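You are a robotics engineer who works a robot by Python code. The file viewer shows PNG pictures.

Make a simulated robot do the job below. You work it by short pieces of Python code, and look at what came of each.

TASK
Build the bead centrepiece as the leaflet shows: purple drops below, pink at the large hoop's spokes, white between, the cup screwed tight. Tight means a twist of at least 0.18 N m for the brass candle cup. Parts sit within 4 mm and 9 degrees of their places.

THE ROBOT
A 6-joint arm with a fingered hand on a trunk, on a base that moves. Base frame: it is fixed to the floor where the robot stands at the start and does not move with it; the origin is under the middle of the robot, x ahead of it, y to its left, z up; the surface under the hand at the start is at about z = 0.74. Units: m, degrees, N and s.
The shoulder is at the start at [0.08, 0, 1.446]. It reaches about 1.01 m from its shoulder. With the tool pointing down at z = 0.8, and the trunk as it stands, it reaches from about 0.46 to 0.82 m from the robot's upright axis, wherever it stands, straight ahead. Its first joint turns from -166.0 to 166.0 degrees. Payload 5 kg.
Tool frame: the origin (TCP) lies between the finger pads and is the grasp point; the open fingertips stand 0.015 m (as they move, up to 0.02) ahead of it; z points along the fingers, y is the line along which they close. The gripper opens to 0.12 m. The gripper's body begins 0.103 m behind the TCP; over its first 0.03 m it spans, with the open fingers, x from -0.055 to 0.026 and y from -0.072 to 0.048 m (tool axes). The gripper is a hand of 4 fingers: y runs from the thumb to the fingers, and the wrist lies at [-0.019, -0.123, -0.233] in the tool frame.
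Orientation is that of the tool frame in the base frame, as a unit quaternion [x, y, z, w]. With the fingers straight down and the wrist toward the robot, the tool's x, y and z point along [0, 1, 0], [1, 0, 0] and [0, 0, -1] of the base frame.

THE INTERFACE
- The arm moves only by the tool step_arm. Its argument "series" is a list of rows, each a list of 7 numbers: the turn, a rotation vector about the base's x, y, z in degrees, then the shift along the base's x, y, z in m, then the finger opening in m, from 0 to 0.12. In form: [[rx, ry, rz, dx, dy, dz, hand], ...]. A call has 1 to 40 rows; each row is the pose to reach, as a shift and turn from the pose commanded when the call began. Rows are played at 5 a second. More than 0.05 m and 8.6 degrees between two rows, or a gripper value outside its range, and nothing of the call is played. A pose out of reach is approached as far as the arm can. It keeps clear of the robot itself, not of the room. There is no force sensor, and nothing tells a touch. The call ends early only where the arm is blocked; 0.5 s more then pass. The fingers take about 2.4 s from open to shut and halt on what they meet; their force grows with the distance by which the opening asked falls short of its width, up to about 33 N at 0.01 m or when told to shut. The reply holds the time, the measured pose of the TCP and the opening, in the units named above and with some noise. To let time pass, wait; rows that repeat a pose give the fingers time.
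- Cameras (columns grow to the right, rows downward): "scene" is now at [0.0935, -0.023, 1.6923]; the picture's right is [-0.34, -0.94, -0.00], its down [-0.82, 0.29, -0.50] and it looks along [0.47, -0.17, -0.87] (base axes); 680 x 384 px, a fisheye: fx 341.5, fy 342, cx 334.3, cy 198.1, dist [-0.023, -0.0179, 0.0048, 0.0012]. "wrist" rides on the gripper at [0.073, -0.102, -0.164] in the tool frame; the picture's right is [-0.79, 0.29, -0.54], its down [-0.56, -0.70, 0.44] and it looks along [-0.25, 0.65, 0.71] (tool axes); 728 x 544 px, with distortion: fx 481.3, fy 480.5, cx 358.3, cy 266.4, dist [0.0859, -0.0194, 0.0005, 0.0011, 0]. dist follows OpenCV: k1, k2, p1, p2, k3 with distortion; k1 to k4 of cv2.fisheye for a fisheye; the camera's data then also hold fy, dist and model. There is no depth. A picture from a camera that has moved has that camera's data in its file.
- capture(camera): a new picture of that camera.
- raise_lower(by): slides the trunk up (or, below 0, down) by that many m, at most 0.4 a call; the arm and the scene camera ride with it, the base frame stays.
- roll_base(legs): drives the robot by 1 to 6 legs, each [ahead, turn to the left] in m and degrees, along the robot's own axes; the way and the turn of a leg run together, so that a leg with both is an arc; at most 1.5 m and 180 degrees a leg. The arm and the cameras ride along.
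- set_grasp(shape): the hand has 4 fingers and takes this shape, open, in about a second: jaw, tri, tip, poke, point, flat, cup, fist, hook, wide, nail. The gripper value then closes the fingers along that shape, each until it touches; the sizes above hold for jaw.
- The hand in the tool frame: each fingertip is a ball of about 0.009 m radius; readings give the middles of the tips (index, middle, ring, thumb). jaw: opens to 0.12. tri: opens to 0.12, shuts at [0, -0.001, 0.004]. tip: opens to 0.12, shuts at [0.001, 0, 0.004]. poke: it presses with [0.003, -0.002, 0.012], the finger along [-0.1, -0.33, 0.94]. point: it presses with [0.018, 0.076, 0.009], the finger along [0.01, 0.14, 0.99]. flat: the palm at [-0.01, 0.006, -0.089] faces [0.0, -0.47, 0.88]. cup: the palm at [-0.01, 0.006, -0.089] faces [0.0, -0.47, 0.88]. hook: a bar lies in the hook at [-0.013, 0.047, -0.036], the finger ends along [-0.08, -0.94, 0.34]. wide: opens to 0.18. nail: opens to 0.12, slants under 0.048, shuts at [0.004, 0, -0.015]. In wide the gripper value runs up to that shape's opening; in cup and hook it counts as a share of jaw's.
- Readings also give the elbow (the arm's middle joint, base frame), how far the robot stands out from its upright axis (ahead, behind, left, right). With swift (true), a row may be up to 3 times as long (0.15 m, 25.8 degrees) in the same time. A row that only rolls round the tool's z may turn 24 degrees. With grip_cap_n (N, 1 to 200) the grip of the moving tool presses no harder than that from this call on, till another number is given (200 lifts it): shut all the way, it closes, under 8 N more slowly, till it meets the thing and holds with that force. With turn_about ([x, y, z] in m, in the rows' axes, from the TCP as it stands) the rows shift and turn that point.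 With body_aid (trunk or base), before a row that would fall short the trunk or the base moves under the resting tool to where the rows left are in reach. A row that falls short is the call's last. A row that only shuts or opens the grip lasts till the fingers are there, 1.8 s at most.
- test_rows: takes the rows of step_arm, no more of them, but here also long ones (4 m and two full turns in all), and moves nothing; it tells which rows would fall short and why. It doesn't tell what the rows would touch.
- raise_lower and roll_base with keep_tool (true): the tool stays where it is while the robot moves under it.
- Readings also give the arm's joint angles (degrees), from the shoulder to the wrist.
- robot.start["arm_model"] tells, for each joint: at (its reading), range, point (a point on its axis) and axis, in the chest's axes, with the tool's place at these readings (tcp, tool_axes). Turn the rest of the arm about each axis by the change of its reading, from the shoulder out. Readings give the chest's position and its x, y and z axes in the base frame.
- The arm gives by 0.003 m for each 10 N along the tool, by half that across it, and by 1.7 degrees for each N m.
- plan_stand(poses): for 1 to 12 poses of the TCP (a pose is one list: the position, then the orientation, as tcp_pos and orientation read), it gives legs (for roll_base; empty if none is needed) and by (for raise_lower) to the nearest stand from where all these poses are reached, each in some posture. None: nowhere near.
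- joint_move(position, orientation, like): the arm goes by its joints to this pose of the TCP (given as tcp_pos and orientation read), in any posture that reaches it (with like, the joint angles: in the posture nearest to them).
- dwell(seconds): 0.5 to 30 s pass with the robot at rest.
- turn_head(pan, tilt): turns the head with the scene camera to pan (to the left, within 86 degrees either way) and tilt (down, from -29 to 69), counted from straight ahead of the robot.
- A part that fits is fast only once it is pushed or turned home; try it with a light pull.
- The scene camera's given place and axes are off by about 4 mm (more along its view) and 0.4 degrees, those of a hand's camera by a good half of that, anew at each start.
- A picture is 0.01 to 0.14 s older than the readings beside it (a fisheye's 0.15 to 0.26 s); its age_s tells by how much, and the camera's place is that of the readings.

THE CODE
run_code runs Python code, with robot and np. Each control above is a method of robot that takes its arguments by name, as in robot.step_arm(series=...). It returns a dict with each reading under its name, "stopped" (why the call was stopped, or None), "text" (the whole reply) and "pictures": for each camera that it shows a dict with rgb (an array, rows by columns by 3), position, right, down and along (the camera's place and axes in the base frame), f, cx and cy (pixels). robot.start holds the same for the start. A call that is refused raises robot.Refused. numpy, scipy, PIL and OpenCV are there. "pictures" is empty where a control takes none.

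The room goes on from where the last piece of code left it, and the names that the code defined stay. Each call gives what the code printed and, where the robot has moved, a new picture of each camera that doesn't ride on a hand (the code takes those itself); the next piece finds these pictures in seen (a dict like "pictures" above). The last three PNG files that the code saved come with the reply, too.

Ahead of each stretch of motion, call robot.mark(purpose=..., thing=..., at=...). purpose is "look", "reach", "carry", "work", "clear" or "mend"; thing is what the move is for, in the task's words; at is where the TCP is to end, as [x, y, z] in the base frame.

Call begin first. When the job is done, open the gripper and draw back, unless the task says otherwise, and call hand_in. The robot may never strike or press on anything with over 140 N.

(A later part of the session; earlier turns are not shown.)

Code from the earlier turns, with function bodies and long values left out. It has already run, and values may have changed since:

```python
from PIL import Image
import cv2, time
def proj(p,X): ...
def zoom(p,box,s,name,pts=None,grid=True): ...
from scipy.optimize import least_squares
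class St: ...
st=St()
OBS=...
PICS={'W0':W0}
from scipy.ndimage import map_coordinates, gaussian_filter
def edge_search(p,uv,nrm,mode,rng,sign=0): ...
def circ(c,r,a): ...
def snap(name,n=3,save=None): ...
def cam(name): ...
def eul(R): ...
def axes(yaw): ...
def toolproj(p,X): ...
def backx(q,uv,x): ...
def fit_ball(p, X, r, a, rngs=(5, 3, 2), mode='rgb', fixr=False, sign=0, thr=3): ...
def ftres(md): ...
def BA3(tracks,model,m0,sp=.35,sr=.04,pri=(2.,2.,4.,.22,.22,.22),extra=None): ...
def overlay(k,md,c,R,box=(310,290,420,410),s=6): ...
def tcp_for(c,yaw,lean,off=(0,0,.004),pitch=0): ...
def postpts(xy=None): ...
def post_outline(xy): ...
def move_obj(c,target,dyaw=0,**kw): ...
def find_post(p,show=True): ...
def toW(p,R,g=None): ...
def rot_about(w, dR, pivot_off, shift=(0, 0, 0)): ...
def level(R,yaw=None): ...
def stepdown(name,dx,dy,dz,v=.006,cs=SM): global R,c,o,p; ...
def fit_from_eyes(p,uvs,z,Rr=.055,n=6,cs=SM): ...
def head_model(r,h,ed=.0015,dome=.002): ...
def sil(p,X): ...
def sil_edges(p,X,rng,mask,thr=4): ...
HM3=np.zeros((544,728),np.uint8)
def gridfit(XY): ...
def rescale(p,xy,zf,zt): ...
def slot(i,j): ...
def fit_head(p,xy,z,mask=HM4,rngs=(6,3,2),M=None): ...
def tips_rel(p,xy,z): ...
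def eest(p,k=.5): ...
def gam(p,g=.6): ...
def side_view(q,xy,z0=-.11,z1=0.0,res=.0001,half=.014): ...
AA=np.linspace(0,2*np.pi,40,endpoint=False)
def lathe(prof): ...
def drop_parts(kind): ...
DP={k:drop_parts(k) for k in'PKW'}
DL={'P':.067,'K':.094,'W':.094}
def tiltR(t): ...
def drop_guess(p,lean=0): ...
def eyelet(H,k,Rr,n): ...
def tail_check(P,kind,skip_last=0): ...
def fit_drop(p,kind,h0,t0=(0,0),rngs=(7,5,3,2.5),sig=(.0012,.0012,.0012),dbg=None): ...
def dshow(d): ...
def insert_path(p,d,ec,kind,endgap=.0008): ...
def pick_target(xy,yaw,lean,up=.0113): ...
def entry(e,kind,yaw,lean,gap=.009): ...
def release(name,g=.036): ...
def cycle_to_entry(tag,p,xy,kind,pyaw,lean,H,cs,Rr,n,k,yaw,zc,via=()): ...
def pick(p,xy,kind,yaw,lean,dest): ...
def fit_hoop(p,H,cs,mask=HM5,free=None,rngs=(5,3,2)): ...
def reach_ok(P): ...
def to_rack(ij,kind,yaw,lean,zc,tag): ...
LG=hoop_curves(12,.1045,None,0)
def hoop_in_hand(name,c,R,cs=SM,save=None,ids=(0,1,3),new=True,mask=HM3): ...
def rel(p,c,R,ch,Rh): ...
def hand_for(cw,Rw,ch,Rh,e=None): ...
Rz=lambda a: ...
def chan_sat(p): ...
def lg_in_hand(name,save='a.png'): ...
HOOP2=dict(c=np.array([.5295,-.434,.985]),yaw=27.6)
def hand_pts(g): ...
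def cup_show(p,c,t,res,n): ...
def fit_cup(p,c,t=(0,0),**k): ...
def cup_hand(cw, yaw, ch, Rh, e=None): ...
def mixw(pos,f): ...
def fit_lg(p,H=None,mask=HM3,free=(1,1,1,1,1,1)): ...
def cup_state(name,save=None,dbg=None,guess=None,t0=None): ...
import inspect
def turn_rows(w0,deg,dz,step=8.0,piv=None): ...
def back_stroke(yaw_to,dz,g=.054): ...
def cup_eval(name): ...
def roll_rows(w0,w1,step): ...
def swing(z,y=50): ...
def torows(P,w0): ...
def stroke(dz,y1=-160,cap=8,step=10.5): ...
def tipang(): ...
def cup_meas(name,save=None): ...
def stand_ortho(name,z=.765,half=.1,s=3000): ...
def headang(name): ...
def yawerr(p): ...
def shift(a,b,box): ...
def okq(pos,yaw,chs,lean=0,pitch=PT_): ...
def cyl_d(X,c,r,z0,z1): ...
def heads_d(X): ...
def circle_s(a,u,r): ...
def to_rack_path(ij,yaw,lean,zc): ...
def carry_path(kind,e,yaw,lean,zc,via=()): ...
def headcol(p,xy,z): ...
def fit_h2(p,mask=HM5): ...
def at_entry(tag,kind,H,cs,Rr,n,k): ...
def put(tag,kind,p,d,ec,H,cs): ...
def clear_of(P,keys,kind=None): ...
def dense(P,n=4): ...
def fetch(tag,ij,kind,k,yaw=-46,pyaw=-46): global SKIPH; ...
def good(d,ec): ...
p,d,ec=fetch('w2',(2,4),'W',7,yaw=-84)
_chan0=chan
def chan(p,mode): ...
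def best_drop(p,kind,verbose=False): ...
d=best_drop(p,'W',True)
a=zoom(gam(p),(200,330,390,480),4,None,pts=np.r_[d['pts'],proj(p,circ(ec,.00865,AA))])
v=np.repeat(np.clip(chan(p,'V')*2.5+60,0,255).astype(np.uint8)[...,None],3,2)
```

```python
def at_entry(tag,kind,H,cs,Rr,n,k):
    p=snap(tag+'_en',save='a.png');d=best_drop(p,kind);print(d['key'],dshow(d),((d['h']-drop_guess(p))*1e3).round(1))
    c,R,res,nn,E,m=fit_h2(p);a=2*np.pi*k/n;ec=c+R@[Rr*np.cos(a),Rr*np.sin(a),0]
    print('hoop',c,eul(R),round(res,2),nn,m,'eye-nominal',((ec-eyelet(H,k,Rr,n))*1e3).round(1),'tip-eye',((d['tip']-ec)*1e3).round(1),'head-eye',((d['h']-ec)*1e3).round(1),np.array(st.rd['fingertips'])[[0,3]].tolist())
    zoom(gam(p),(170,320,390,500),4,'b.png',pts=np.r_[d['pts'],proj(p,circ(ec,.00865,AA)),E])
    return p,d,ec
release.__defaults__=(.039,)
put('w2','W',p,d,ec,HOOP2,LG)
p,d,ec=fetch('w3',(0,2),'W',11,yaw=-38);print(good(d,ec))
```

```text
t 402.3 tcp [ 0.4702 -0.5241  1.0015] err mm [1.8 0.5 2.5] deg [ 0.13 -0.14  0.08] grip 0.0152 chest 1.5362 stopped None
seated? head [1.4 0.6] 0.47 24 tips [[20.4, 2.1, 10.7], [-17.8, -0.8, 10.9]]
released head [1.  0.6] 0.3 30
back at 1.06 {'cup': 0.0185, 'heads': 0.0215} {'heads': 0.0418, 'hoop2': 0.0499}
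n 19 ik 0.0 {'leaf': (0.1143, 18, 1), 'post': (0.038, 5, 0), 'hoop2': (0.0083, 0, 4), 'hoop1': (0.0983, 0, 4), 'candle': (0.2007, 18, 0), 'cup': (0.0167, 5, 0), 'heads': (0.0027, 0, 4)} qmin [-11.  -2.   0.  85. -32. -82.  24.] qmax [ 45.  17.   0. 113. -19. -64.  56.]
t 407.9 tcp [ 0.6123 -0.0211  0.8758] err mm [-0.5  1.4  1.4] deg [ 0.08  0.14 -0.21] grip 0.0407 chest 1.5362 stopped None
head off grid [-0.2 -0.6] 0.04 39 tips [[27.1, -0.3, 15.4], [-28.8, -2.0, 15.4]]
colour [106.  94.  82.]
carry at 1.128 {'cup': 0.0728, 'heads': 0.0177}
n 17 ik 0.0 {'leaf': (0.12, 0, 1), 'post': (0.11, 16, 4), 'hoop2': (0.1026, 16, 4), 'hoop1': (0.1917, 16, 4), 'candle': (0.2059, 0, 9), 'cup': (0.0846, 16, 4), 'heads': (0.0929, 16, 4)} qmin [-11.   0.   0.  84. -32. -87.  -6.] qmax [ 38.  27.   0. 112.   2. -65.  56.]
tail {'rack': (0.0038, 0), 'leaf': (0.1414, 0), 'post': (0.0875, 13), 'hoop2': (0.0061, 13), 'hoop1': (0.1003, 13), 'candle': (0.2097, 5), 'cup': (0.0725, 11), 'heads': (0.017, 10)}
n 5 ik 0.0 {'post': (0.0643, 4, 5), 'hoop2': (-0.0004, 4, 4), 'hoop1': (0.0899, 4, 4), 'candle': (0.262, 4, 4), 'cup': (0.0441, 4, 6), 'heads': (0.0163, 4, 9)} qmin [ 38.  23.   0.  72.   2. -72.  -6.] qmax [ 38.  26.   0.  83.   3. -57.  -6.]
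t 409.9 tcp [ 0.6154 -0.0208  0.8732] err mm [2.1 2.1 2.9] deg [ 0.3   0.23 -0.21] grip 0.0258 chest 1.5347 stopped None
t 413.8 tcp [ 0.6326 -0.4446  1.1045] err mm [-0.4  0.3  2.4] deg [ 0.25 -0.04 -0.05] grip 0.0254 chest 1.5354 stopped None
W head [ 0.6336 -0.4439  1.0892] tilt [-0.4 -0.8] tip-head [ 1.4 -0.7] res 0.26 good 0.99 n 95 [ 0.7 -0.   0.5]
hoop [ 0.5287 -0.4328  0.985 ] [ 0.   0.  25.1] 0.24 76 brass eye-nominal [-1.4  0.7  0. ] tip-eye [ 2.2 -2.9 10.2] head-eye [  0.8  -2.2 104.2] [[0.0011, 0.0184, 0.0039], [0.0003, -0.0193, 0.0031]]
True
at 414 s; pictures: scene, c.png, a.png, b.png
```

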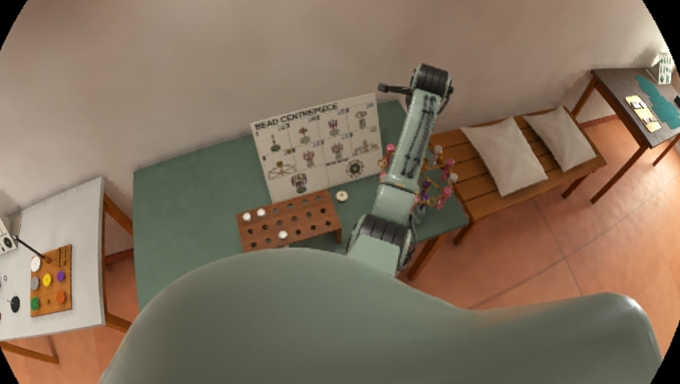

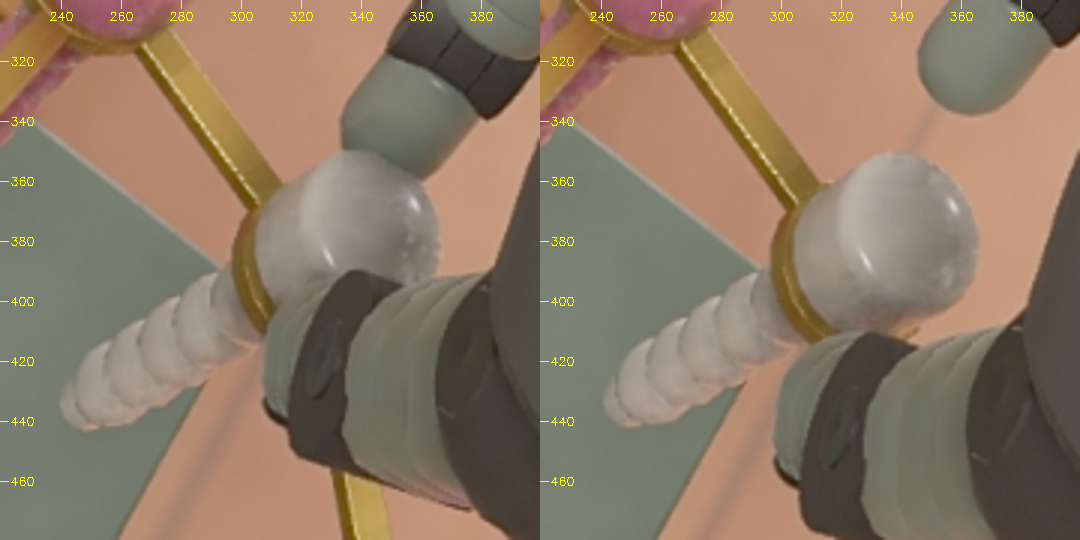

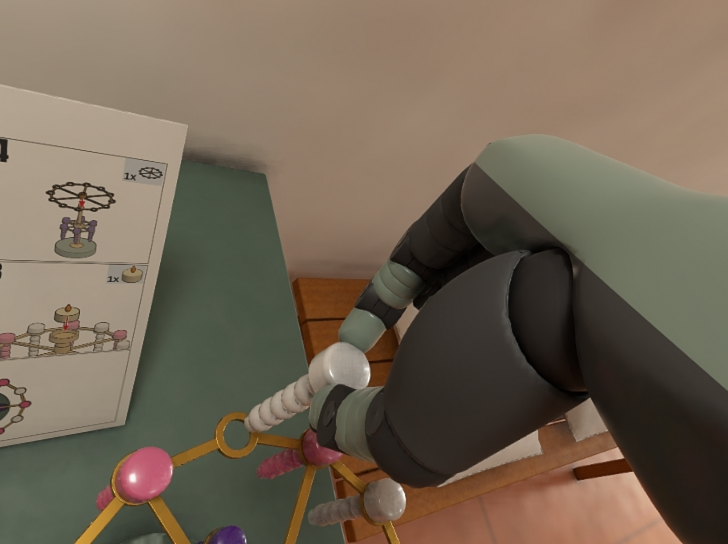

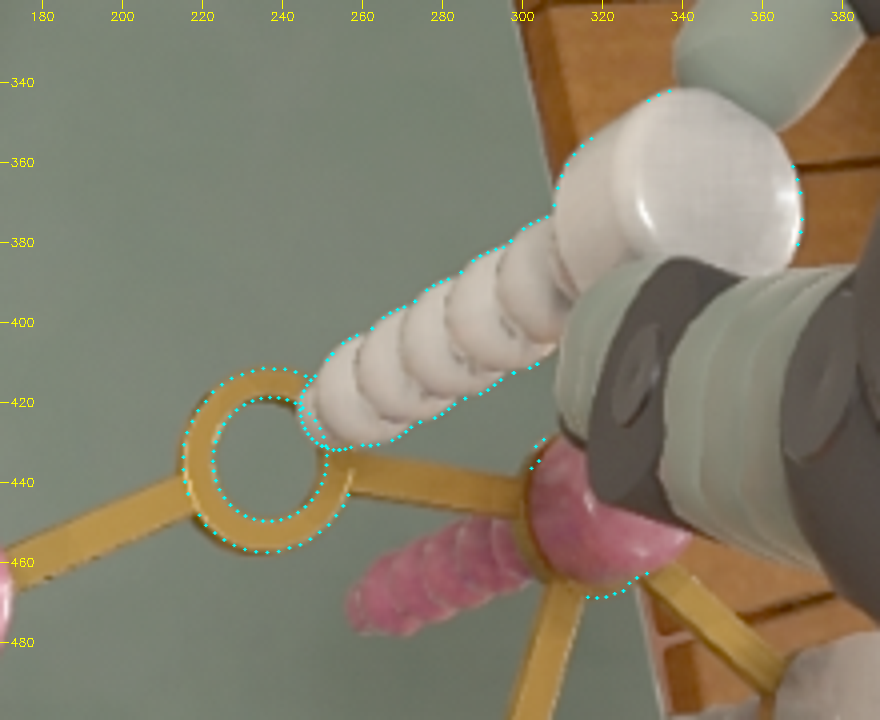

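```python
release.__defaults__=(.037,)
put('w3','W',p,d,ec,HOOP2,LG)
p,d,ec=fetch('w4',(2,2),'W',5,yaw=-36);print(good(d,ec))
```

```text
t 415.8 tcp [ 0.6325 -0.4426  1.0005] err mm [1.  0.8 1.2] deg [ 0.09 -0.24 -0.05] grip 0.0254 chest 1.5354 stopped None
seated? head [0.5 0.9] 0.19 21 tips [[18.9, 0.6, 12.1], [-18.8, -0.2, 11.9]]
released head [0.3 1.6] 0.36 38
back at 1.048 {'cup': 0.0443, 'heads': 0.0209} {'heads': 0.048, 'hoop2': 0.0498}
n 16 ik 0.0 {'leaf': (0.1675, 0, 1), 'post': (0.0607, 0, 5), 'hoop2': (0.009, 0, 4), 'hoop1': (0.0978, 0, 4), 'candle': (0.2218, 9, 0), 'cup': (0.0403, 0, 5), 'heads': (0.007, 0, 4)} qmin [-13. -13.   0.  74. -32. -75.  -6.] qmax [ 38.  23.   0. 113.   3. -59.  57.]
t 420.9 tcp [ 0.5217 -0.0183  0.8753] err mm [1.  1.8 0.9] deg [ 0.15  0.29 -0.06] grip 0.0395 chest 1.5354 stopped None
head off grid [-0.7  0.6] 0.02 35 tips [[27.4, 0.7, 14.1], [-29.4, -0.8, 14.9]]
colour [114. 101.  88.]
carry at 1.128 {'cup': 0.073, 'heads': 0.0181}
n 17 ik 0.0 {'leaf': (0.1994, 0, 1), 'post': (0.1104, 16, 0), 'hoop2': (0.1026, 16, 4), 'hoop1': (0.1927, 16, 0), 'candle': (0.2304, 0, 1), 'cup': (0.0857, 16, 0), 'heads': (0.093, 16, 0)} qmin [-13. -13.   0. 101. -32. -93. -20.] qmax [ 55.   8.   0. 134.  14. -68.  57.]
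tail {'rack': (0.0032, 0), 'leaf': (0.221, 0), 'post': (0.0884, 13), 'hoop2': (0.0061, 13), 'hoop1': (0.1006, 13), 'candle': (0.2567, 4), 'cup': (0.0739, 11), 'heads': (0.0174, 10)}
n 5 ik 0.0 {'post': (0.0547, 4, 1), 'hoop2': (0.0001, 4, 4), 'hoop1': (0.0908, 4, 0), 'candle': (0.3306, 4, 0), 'cup': (0.0331, 4, 2), 'heads': (0.0172, 4, 9)} qmin [ 55.   2.   0. 104.  14. -86. -24.] qmax [ 55.   7.   0. 114.  15. -71. -21.]
t 423.2 tcp [ 0.5218 -0.0196  0.8743] err mm [1.4 0.4 3.5] deg [ 0.19  0.19 -0.06] grip 0.0147 chest 1.5354 stopped None
t 427.1 tcp [ 0.4264 -0.4256  1.1034] err mm [1.6 1.4 1.3] deg [0.22 0.24 0.26] grip 0.0146 chest 1.5354 stopped None
W head [ 0.424  -0.4226  1.0867] tilt [-0.7  0.1] tip-head [-0.1 -1.1] res 0.24 good 0.98 n 101 [-1.8  1.9 -0.1]
hoop [ 0.5296 -0.4323  0.9837] [ 0.    0.   25.26] 0.28 218 brass eye-nominal [-0.5  0.9 -1.3] tip-eye [-1.5 -0.1  9. ] head-eye [ -1.4   1.  103. ] [[0.0017, 0.0162, 0.005], [0.0, -0.0214, 0.0039]]
True
at 427 s; pictures: scene, c.png, a.png, b.png
```

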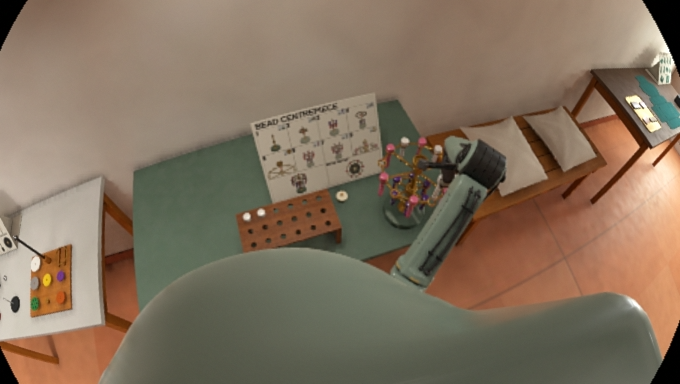

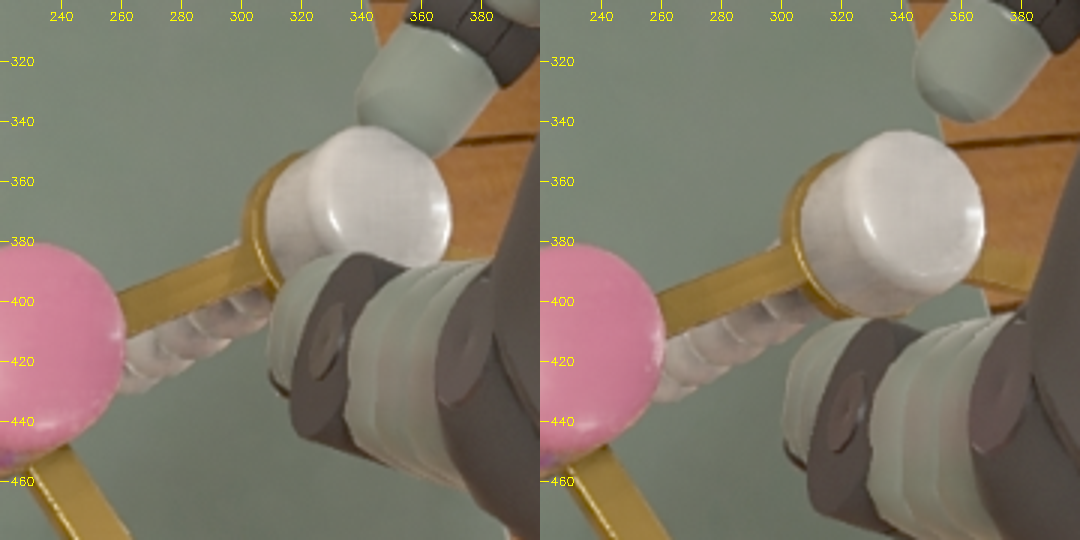

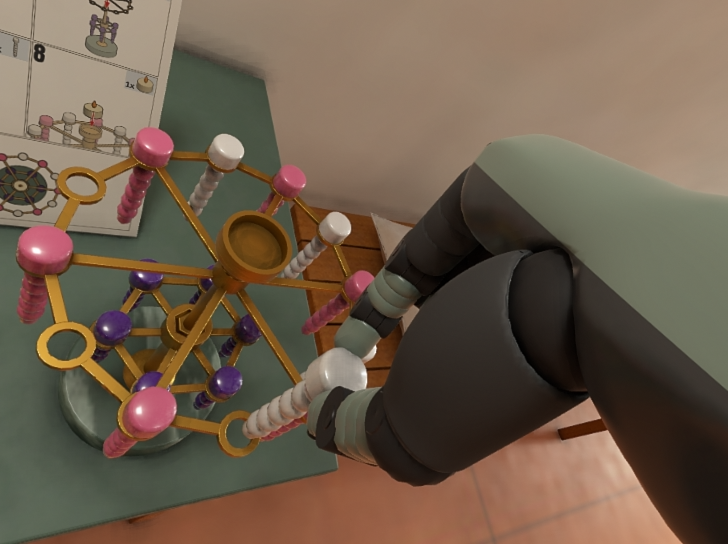

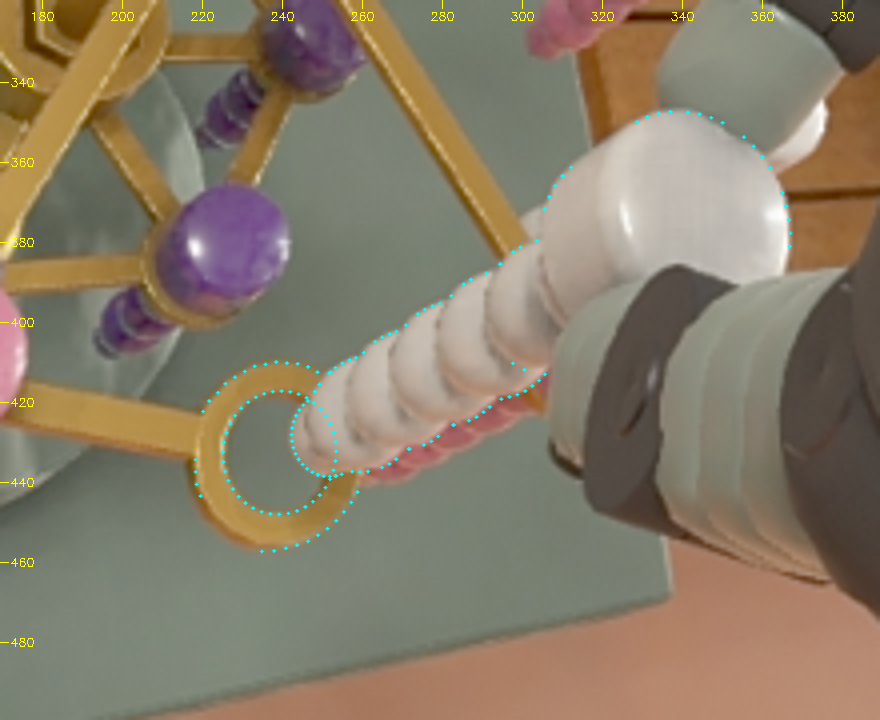

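```python
release.__defaults__=(.039,)
put('w4','W',p,d,ec,HOOP2,LG)
p,d,ec=fetch('w5',(0,1),'W',3,yaw=-46);print(good(d,ec))
```

```text
t 429.0 tcp [ 0.4276 -0.4261  1.0005] err mm [1.5 2.  1. ] deg [0.07 0.29 0.26] grip 0.0146 chest 1.5348 stopped None
seated? head [-0.1  0.6] 0.25 29 tips [[19.0, 0.7, 11.9], [-18.6, -1.1, 12.3]]
released head [0.2 0.4] 0.18 35
back at 1.048 {'cup': 0.0327, 'heads': 0.0279} {'heads': 0.0376, 'hoop2': 0.0445}
n 17 ik 0.0 {'leaf': (0.1134, 16, 1), 'post': (0.0521, 0, 1), 'hoop2': (0.0109, 0, 0), 'hoop1': (0.0996, 0, 0), 'candle': (0.2323, 10, 0), 'cup': (0.0331, 0, 1), 'heads': (0.0049, 0, 4)} qmin [-16.  -8.   0.  83. -34. -79. -24.] qmax [ 55.   3.   0. 120.  14. -67.  61.]
t 434.5 tcp [0.6146 0.0265 0.8758] err mm [0.6 3.  1.4] deg [0.12 0.04 0.31] grip 0.0397 chest 1.5348 stopped None
head off grid [ 0.6 -0.7] 0.01 39 tips [[28.7, 1.1, 15.4], [-31.0, 0.3, 14.5]]
colour [106.  94.  82.]
carry at 1.128 {'cup': 0.0736, 'heads': 0.0314}
n 16 ik 0.0 {'leaf': (0.1193, 0, 1), 'post': (0.1082, 15, 0), 'hoop2': (0.1027, 15, 4), 'hoop1': (0.1924, 15, 0), 'candle': (0.2426, 0, 9), 'cup': (0.083, 15, 0), 'heads': (0.0957, 15, 0)} qmin [-16.   1.   0.  84. -33. -93.   0.] qmax [ 38.   4.   0. 127.  -2. -68.  61.]
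tail {'rack': (0.0044, 0), 'leaf': (0.1448, 0), 'post': (0.0866, 12), 'hoop2': (0.0061, 12), 'hoop1': (0.1, 12), 'candle': (0.2442, 5), 'cup': (0.0725, 12), 'heads': (0.0321, 10)}
n 5 ik 0.0 {'post': (0.0529, 4, 1), 'hoop2': (0.0003, 4, 4), 'hoop1': (0.0902, 4, 0), 'candle': (0.2629, 4, 0), 'cup': (0.0333, 4, 2), 'heads': (0.0235, 4, 9)} qmin [ 38.  -3.   0. 110.  -3. -86.   1.] qmax [ 38.   3.   0. 120.  -2. -70.   1.]
t 436.6 tcp [0.616  0.0263 0.8735] err mm [1.7 3.6 3.4] deg [ 0.27 -0.02  0.31] grip 0.0245 chest 1.5348 stopped None
t 440.3 tcp [ 0.4847 -0.3427  1.1046] err mm [ 0.3 -1.4  2.5] deg [0.12 0.04 0.31] grip 0.0239 chest 1.535 stopped None
W head [ 0.4851 -0.3428  1.0884] tilt [-0.5  0.4] tip-head [-0.6 -0.9] res 0.25 good 0.97 n 90 [ 0.7 -0.7  0.6]
hoop [ 0.5289 -0.4336  0.9846] [ 0.   0.  25.1] 0.32 156 brass eye-nominal [-1.2 -0.1 -0.4] tip-eye [-0.1 -4.7  9.9] head-eye [  0.6  -3.9 103.9] [[0.0014, 0.0189, 0.0035], [-0.0005, -0.0179, 0.003]]
True
at 440 s; pictures: scene, c.png, a.png, b.png
```

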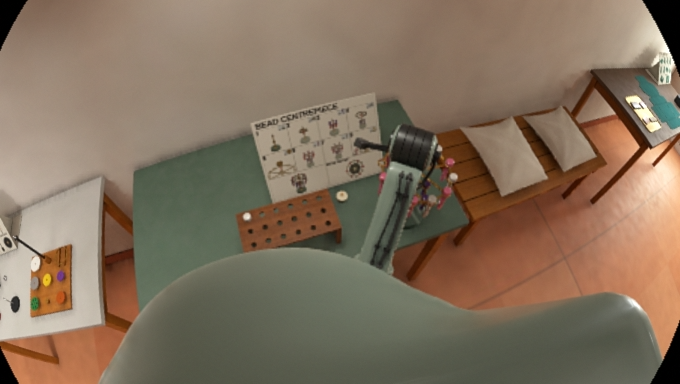

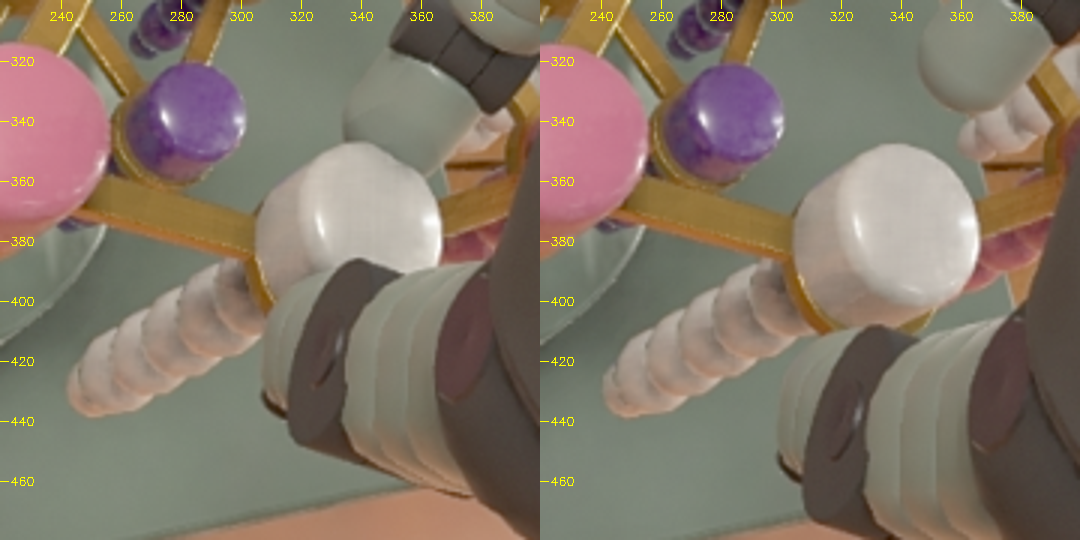

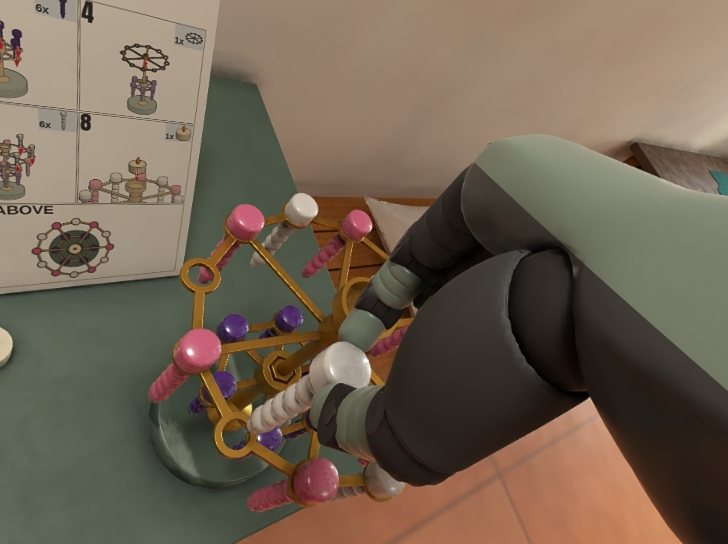

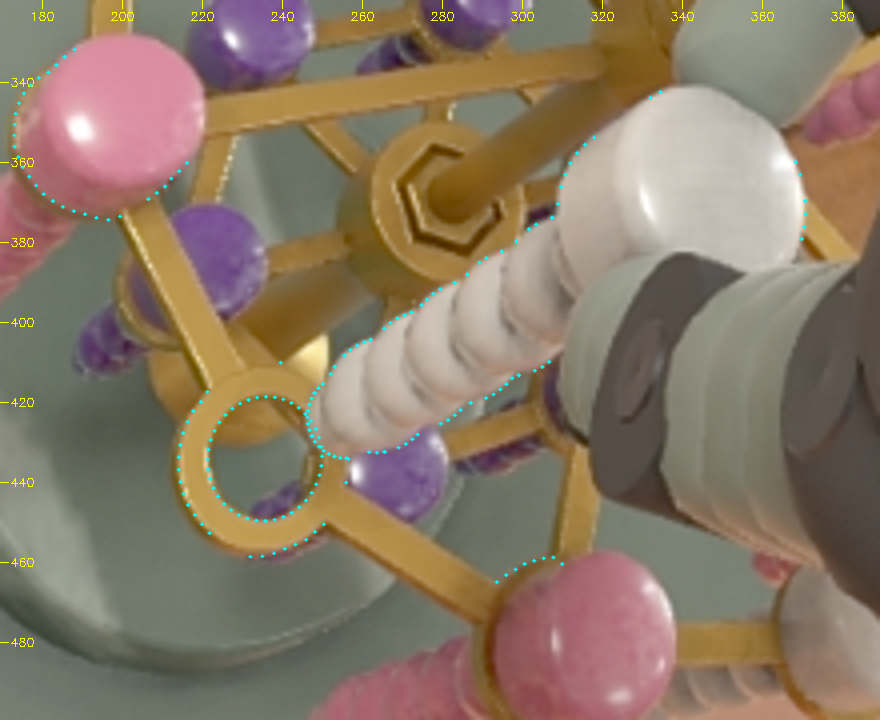

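```python
release.__defaults__=(.037,)
put('w5','W',p,d,ec,HOOP2,LG)
CAND=np.array([.652,-.25,.7413]);ims=[];names=[]
for k in PICS:
    q=cam(k);v=CAND+[0,0,.01]-q['position']
    if v@q['along']<=0: continue
    u=proj(q,CAND[None]+[0,0,.01])[0]
    if 40<u[0]<690 and 40<u[1]<505 and HM3[int(u[1]),int(u[0])]==0 and np.degrees(np.arccos(v@q['along']/np.linalg.norm(v)))<45: names.append((k,round(float(np.linalg.norm(v)),2),round(float(np.degrees(np.arcsin(-v[2]/np.linalg.norm(v))))),u.round().tolist()))
print(names)
```

```text
t 442.1 tcp [ 0.484  -0.3364  1.0021] err mm [0.8 2.7 2.9] deg [ 0.17 -0.07  0.2 ] grip 0.0239 chest 1.535 stopped None
seated? head [0.7 2. ] 0.18 20 tips [[16.9, 2.7, 14.0], [-19.9, 0.7, 13.6]]
released head [0.7 2.6] 0.26 39
[('a5', 0.51, 27, [621.0, 135.0]), ('a6', 0.48, 23, [643.0, 90.0]), ('a7', 0.48, 23, [643.0, 90.0]), ('a9', 0.5, 25, [525.0, 82.0]), ('b1', 0.49, 22, [538.0, 57.0]), ('b2', 0.49, 22, [537.0, 55.0]), ('b3', 0.49, 22, [536.0, 55.0]), ('b4', 0.5, 23, [529.0, 70.0]), ('b6', 0.49, 24, [653.0, 160.0]), ('b7', 0.49, 23, [663.0, 151.0]), ('b8', 0.49, 23, [663.0, 151.0]), ('b9', 0.49, 24, [650.0, 163.0]), ('b10', 0.49, 24, [650.0, 163.0]), ('b11', 0.5, 24, [650.0, 164.0]), ('d5', 0.48, 44, [357.0, 240.0]), ('d6', 0.53, 50, [309.0, 274.0]), ('p6_in', 0.34, 54, [43.0, 123.0]), ('p6_rel', 0.34, 54, [43.0, 123.0]), ('e12', 0.55, 55, [182.0, 285.0]), ('e13', 0.53, 52, [178.0, 264.0]), ('e14', 0.53, 52, [190.0, 265.0]), ('e15', 0.52, 51, [191.0, 261.0]), ('e16', 0.52, 51, [190.0, 261.0]), ('e17', 0.52, 52, [192.0, 261.0]), ('f1', 0.32, 40, [342.0, 200.0]), ('f2', 0.3, 37, [362.0, 180.0]), ('f3', 0.3, 37, [363.0, 179.0]), ('f4', 0.32, 41, [339.0, 205.0]), ('f5', 0.35, 45, [319.0, 234.0]), ('f6', 0.56, 54, [240.0, 272.0]), ('f7', 0.56, 54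, [253.0, 280.0]), ('f8', 0.56, 54, [254.0, 278.0]), ('f9', 0.55, 54, [254.0, 278.0]), ('s0', 0.55, 54, [254.0, 278.0]), ('s2', 0.56, 54, [264.0, 282.0]), ('s3', 0.56, 54, [264.0, 282.0]), ('s7', 0.55, 54, [257.0, 265.0]), ('s8', 0.55, 54, [258.0, 265.0]), ('s10', 0.55, 54, [258.0, 265.0]), ('s12', 0.55, 54, [261.0, 265.0]), ('s14', 0.55, 54, [259.0, 265.0]), ('s16', 0.55, 54, [258.0, 265.0]), ('s18', 0.55, 54, [260.0, 264.0]), ('s20', 0.55, 54, [258.0, 265.0]), ('s21', 0.55, 54, [257.0, 264.0]), ('s22', 0.54, 56, [193.0, 240.0]), ('s23', 0.52, 58, [133.0, 233.0]), ('s24', 0.52, 58, [132.0, 233.0]), ('s25', 0.51, 60, [78.0, 240.0]), ('s26', 0.51, 60, [74.0, 239.0]), ('s27', 0.51, 60, [74.0, 238.0]), ('k1_pre', 0.38, 50, [311.0, 280.0]), ('k2_pre', 0.4, 47, [293.0, 233.0]), ('w1_pre', 0.37, 52, [330.0, 339.0]), ('w2_pre', 0.42, 43, [337.0, 230.0])]
at 444 s; pictures: scene, c.png
```

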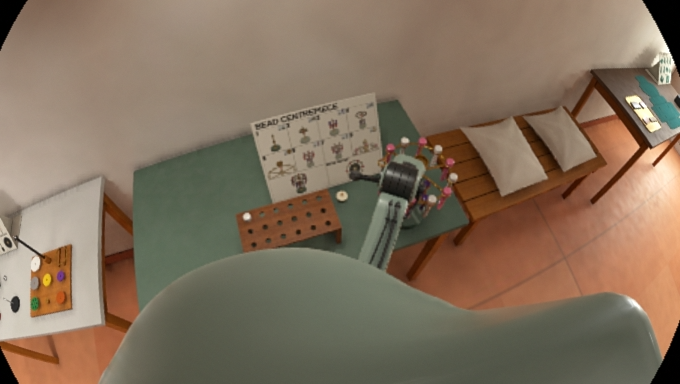

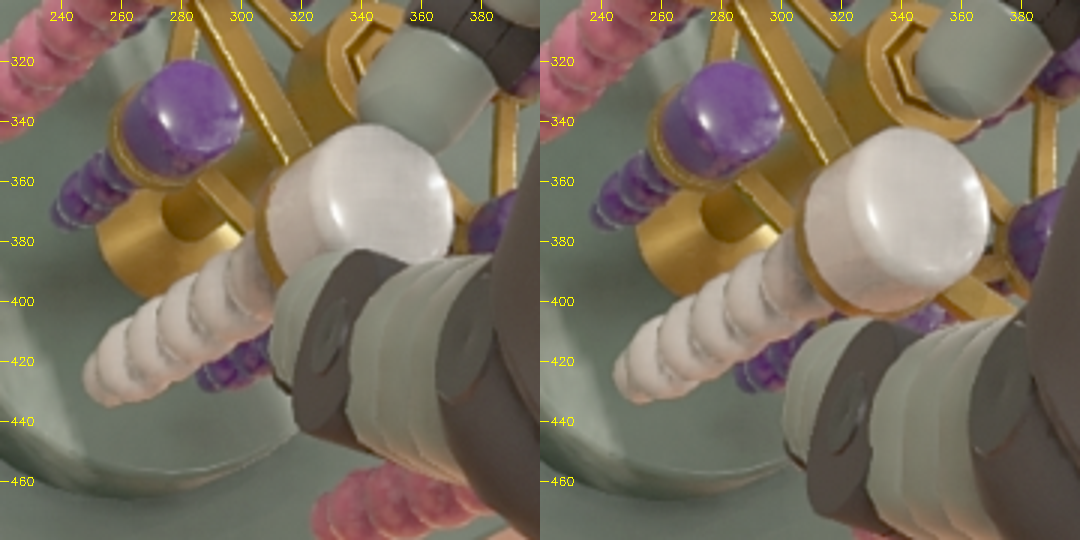

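```python
a=np.linspace(0,2*np.pi,36,endpoint=False)
def cand_view(keys,c,r,h,name='b.png',extra=None):
    ims=[]
    for k in keys:
        q=cam(k);u=proj(q,np.array([[c[0],c[1],c[2]+.014]]))[0];dist=np.linalg.norm(q['position']-c);hw=int(18/dist)
        pts=np.r_[proj(q,circ([c[0],c[1],c[2]+h],r,a)),proj(q,circ(c,r,a))]
        if extra is not None: pts=np.r_[pts,proj(q,np.array(extra))]
        u=u.astype(int);im=zoom(gam(q,.8),(u[0]-hw,u[1]-hw,u[0]+hw,u[1]+hw),220/hw,None,pts=pts,grid=False);ims.append(cv2.resize(im,(440,440)))
    Image.fromarray(np.vstack([np.hstack(ims[i:i+3]) for i in range(0,len(ims),3)])).save(name)
cand_view(['f2','f5','p6_in','b2','s27','s20'],CAND,.018,.018)
```

```text
at 444 s; pictures: b.png
```

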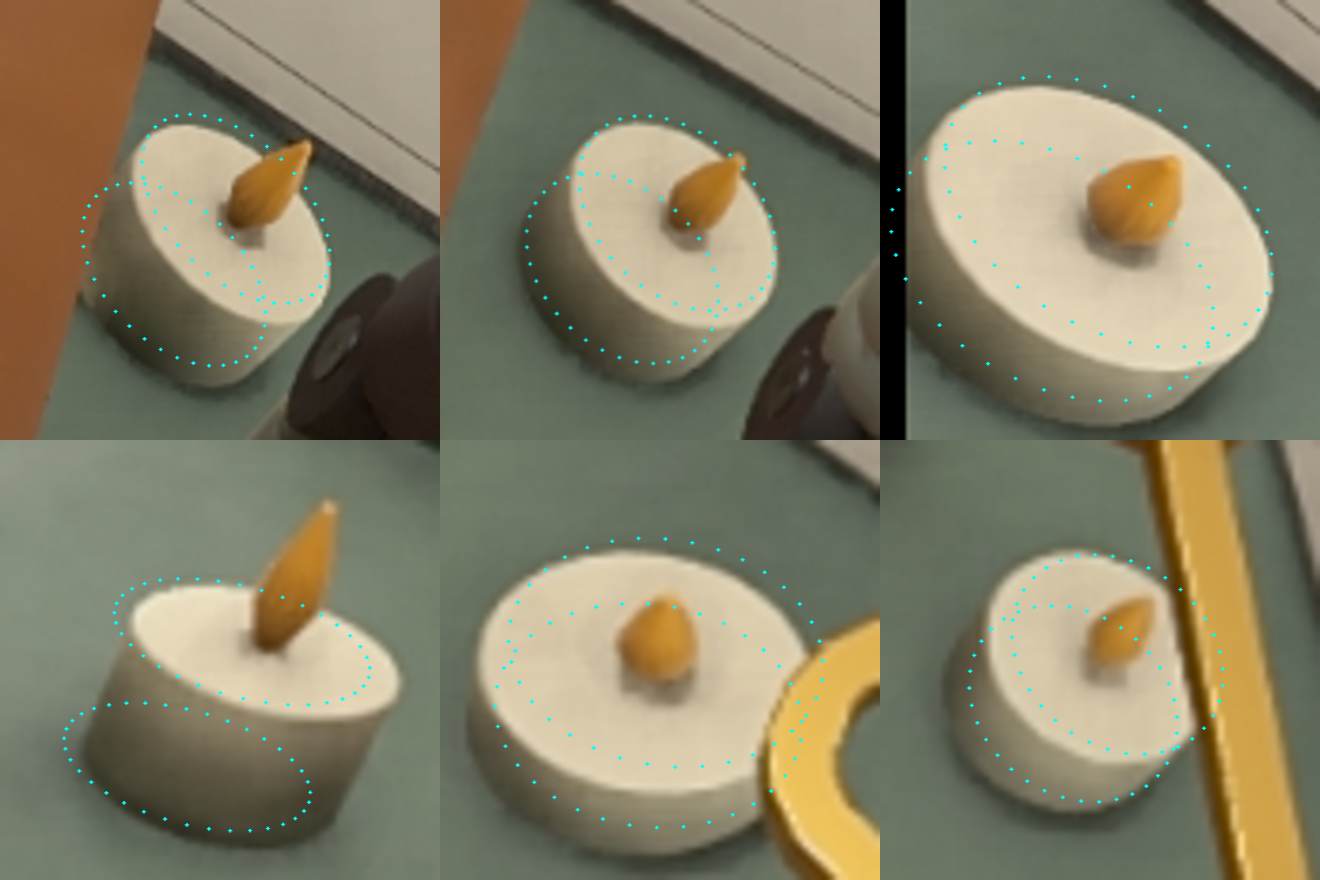

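```python
def ring_edges(q,c,r,aa,rng,mode='gray',sign=-1,thr=4,mask=None):
    uv=proj(q,circ(c,r,aa));tg=proj(q,circ(c,r,aa+.01))-uv;n=np.c_[tg[:,1],-tg[:,0]];n/=np.linalg.norm(n,axis=1,keepdims=True)
    n*=np.sign(((uv-proj(q,np.array([c])))*n).sum(1))[:,None]
    e,g=edge_search(q,uv,n,mode,rng,sign);k=g>thr
    if mask is not None: k&=mask[uv[:,1].astype(int).clip(0,543),uv[:,0].astype(int).clip(0,727)]==0
    return aa[k],e[k],n[k]
def fit_top(qs,x,rngs=(7,4,2.5,2),fixr=False,mask=None,thr=4):
    x=np.array(x,float);aa=np.linspace(0,2*np.pi,72,endpoint=False);r0=x[3]
    for rng in rngs:
        D=[ring_edges(q,x[:3],x[3],aa,rng,mask=mask,thr=thr) for q in qs]
        f=lambda y:np.concatenate([((proj(q,circ(y[:3]/1e3,r0 if fixr else y[3]/1e3,a_))-e)*n).sum(1) for q,(a_,e,n) in zip(qs,D)])
        s=least_squares(f,x*1e3,loss='cauchy',f_scale=.4);x=s.x/1e3
    return x,float(np.median(np.abs(s.fun))),len(s.fun)
ks=['f2','f5','f1','p6_in','b2','s27','a6']
x,res,n=fit_top([cam(k) for k in ks],[.649,-.251,.759,.0185]);print(x,res,n)
for k in ks: print(k,fit_top([cam(k)],x,rngs=(3,2),fixr=True))
CAND=np.array([x[0],x[1],.7413]);CR_=x[3];CHT=x[2]-.7413
cand_view(['f2','f5','p6_in','b2','s27','s20'],CAND,CR_,CHT,extra=[[x[0],x[1],x[2]+z] for z in(0,.01,.02,.025)])
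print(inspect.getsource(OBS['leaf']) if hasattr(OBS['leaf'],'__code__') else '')
```

```text
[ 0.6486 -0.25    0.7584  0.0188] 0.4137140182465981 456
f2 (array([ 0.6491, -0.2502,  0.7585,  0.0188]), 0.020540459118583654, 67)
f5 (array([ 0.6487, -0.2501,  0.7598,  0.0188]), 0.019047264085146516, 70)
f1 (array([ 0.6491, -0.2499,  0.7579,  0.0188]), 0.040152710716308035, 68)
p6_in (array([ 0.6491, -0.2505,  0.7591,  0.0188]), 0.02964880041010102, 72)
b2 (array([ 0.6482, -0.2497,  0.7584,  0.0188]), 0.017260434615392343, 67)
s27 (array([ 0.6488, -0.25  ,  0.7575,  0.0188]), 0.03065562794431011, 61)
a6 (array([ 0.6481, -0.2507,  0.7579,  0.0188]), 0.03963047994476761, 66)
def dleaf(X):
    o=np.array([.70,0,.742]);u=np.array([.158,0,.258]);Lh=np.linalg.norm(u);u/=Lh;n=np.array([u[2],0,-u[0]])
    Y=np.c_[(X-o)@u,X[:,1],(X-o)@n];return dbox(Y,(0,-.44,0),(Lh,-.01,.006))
at 444 s; pictures: b.png
```

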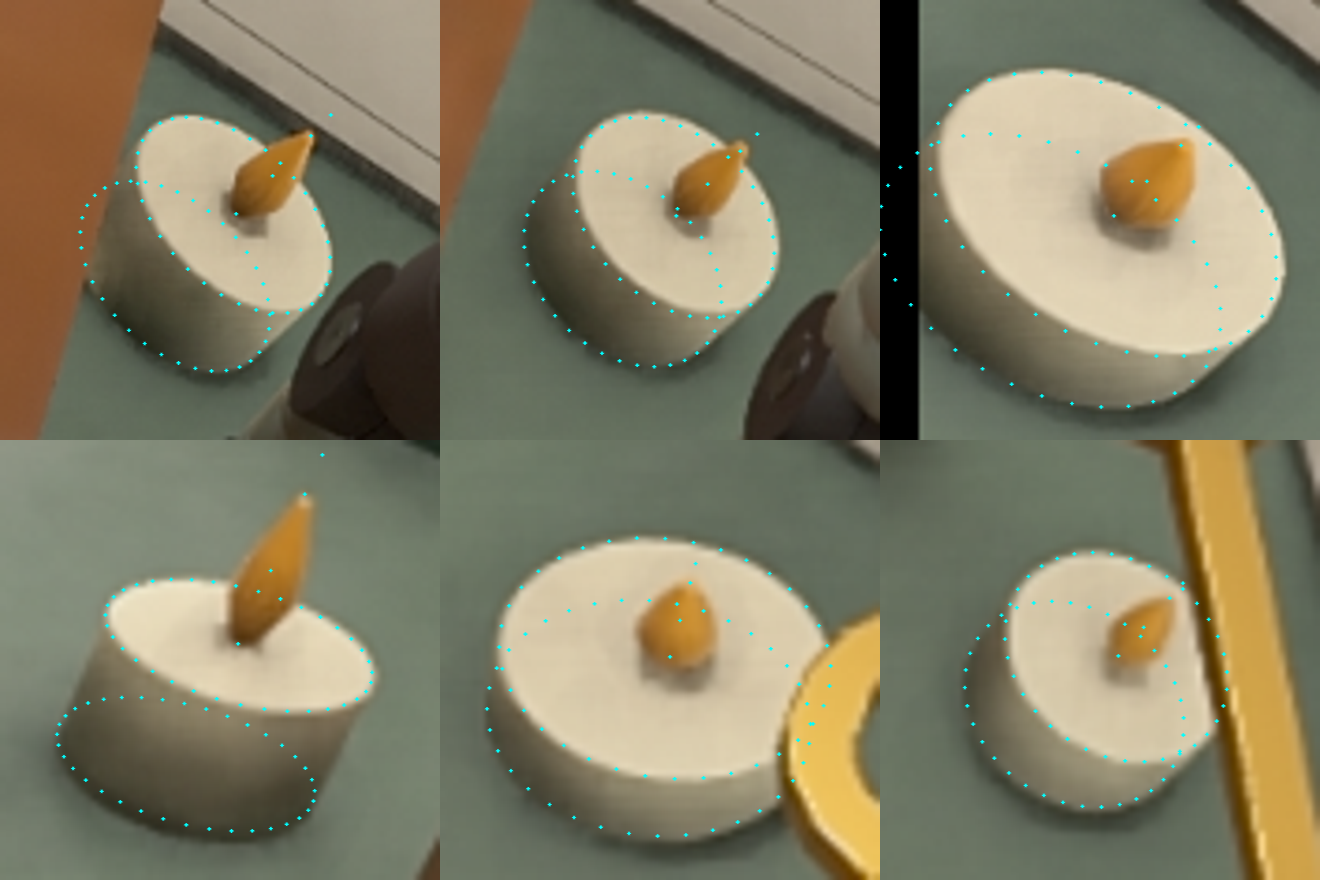

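```python
p,d,ec=fetch('w6',(0,0),'W',1,yaw=12);print(good(d,ec))
```

```text
back at 1.048 {'cup': 0.0386, 'heads': 0.0268} {'heads': 0.072, 'hoop2': 0.0771}
n 16 ik 0.0 {'leaf': (0.1222, 15, 1), 'post': (0.0527, 0, 1), 'hoop2': (0.0099, 0, 0), 'hoop1': (0.0986, 0, 0), 'candle': (0.2403, 7, 0), 'cup': (0.0331, 0, 1), 'heads': (0.0066, 0, 0)} qmin [-22.  -6.   0.  80. -35. -80.   2.] qmax [ 38.   4.   0. 119.  -3. -70.  67.]
t 448.0 tcp [0.6162 0.0692 0.8759] err mm [ 1.  -0.4  1.5] deg [ 0.17 -0.07  0.2 ] grip 0.039 chest 1.535 stopped None
head off grid [ 0.1 -0.1] 0.01 34 tips [[29.8, -3.2, 15.0], [-26.0, -1.8, 16.7]]
colour [105.  94.  82.]
carry at 1.128 {'cup': 0.0737, 'heads': 0.0336}
n 17 ik 0.0 {'leaf': (0.1294, 0, 1), 'post': (0.1111, 16, 4), 'hoop2': (0.1026, 16, 4), 'hoop1': (0.1919, 16, 4), 'candle': (0.2838, 0, 9), 'cup': (0.0856, 16, 4), 'heads': (0.0929, 16, 4)} qmin [-22.   3.   0.  81. -35. -92. -51.] qmax [ 43.  23.   0. 119.  32. -71.  66.]
tail {'rack': (0.0025, 0), 'leaf': (0.1589, 0), 'post': (0.0864, 13), 'hoop2': (0.0061, 13), 'hoop1': (0.0999, 13), 'candle': (0.2329, 8), 'cup': (0.0718, 13), 'heads': (0.0329, 13)}
n 5 ik 0.0 {'post': (0.0663, 4, 10), 'hoop2': (-0.0004, 4, 4), 'hoop1': (0.0902, 4, 4), 'candle': (0.2228, 4, 0), 'cup': (0.0445, 4, 10), 'heads': (0.0167, 4, 9)} qmin [ 43.  19.   0.  79.  32. -89. -59.] qmax [ 43.  22.   0.  90.  33. -77. -52.]
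t 450.4 tcp [0.6163 0.0714 0.8737] err mm [1.2 0.6 4.1] deg [ 0.27 -0.02  0.2 ] grip 0.0187 chest 1.5342 stopped None
t 454.1 tcp [ 0.5911 -0.3497  1.102 ] err mm [ 1.8  0.5 -0.1] deg [-0.21 -0.23 -0.15] grip 0.0165 chest 1.5342 stopped None
W head [ 0.5877 -0.3494  1.0859] tilt [-1.   0.1] tip-head [-0.1 -1.6] res 0.47 good 0.93 n 81 [-2.6 -0.4 -0. ]
hoop [ 0.5293 -0.4333  0.985 ] [ 0.   0.  25.1] 0.3 81 brass eye-nominal [-0.8  0.2  0. ] tip-eye [-1.6 -3.4  6.9] head-eye [ -1.5  -1.8 100.9] [[0.0026, 0.0162, 0.0051], [-0.001, -0.0209, 0.0049]]
True
at 454 s; pictures: scene, a.png, b.png
```

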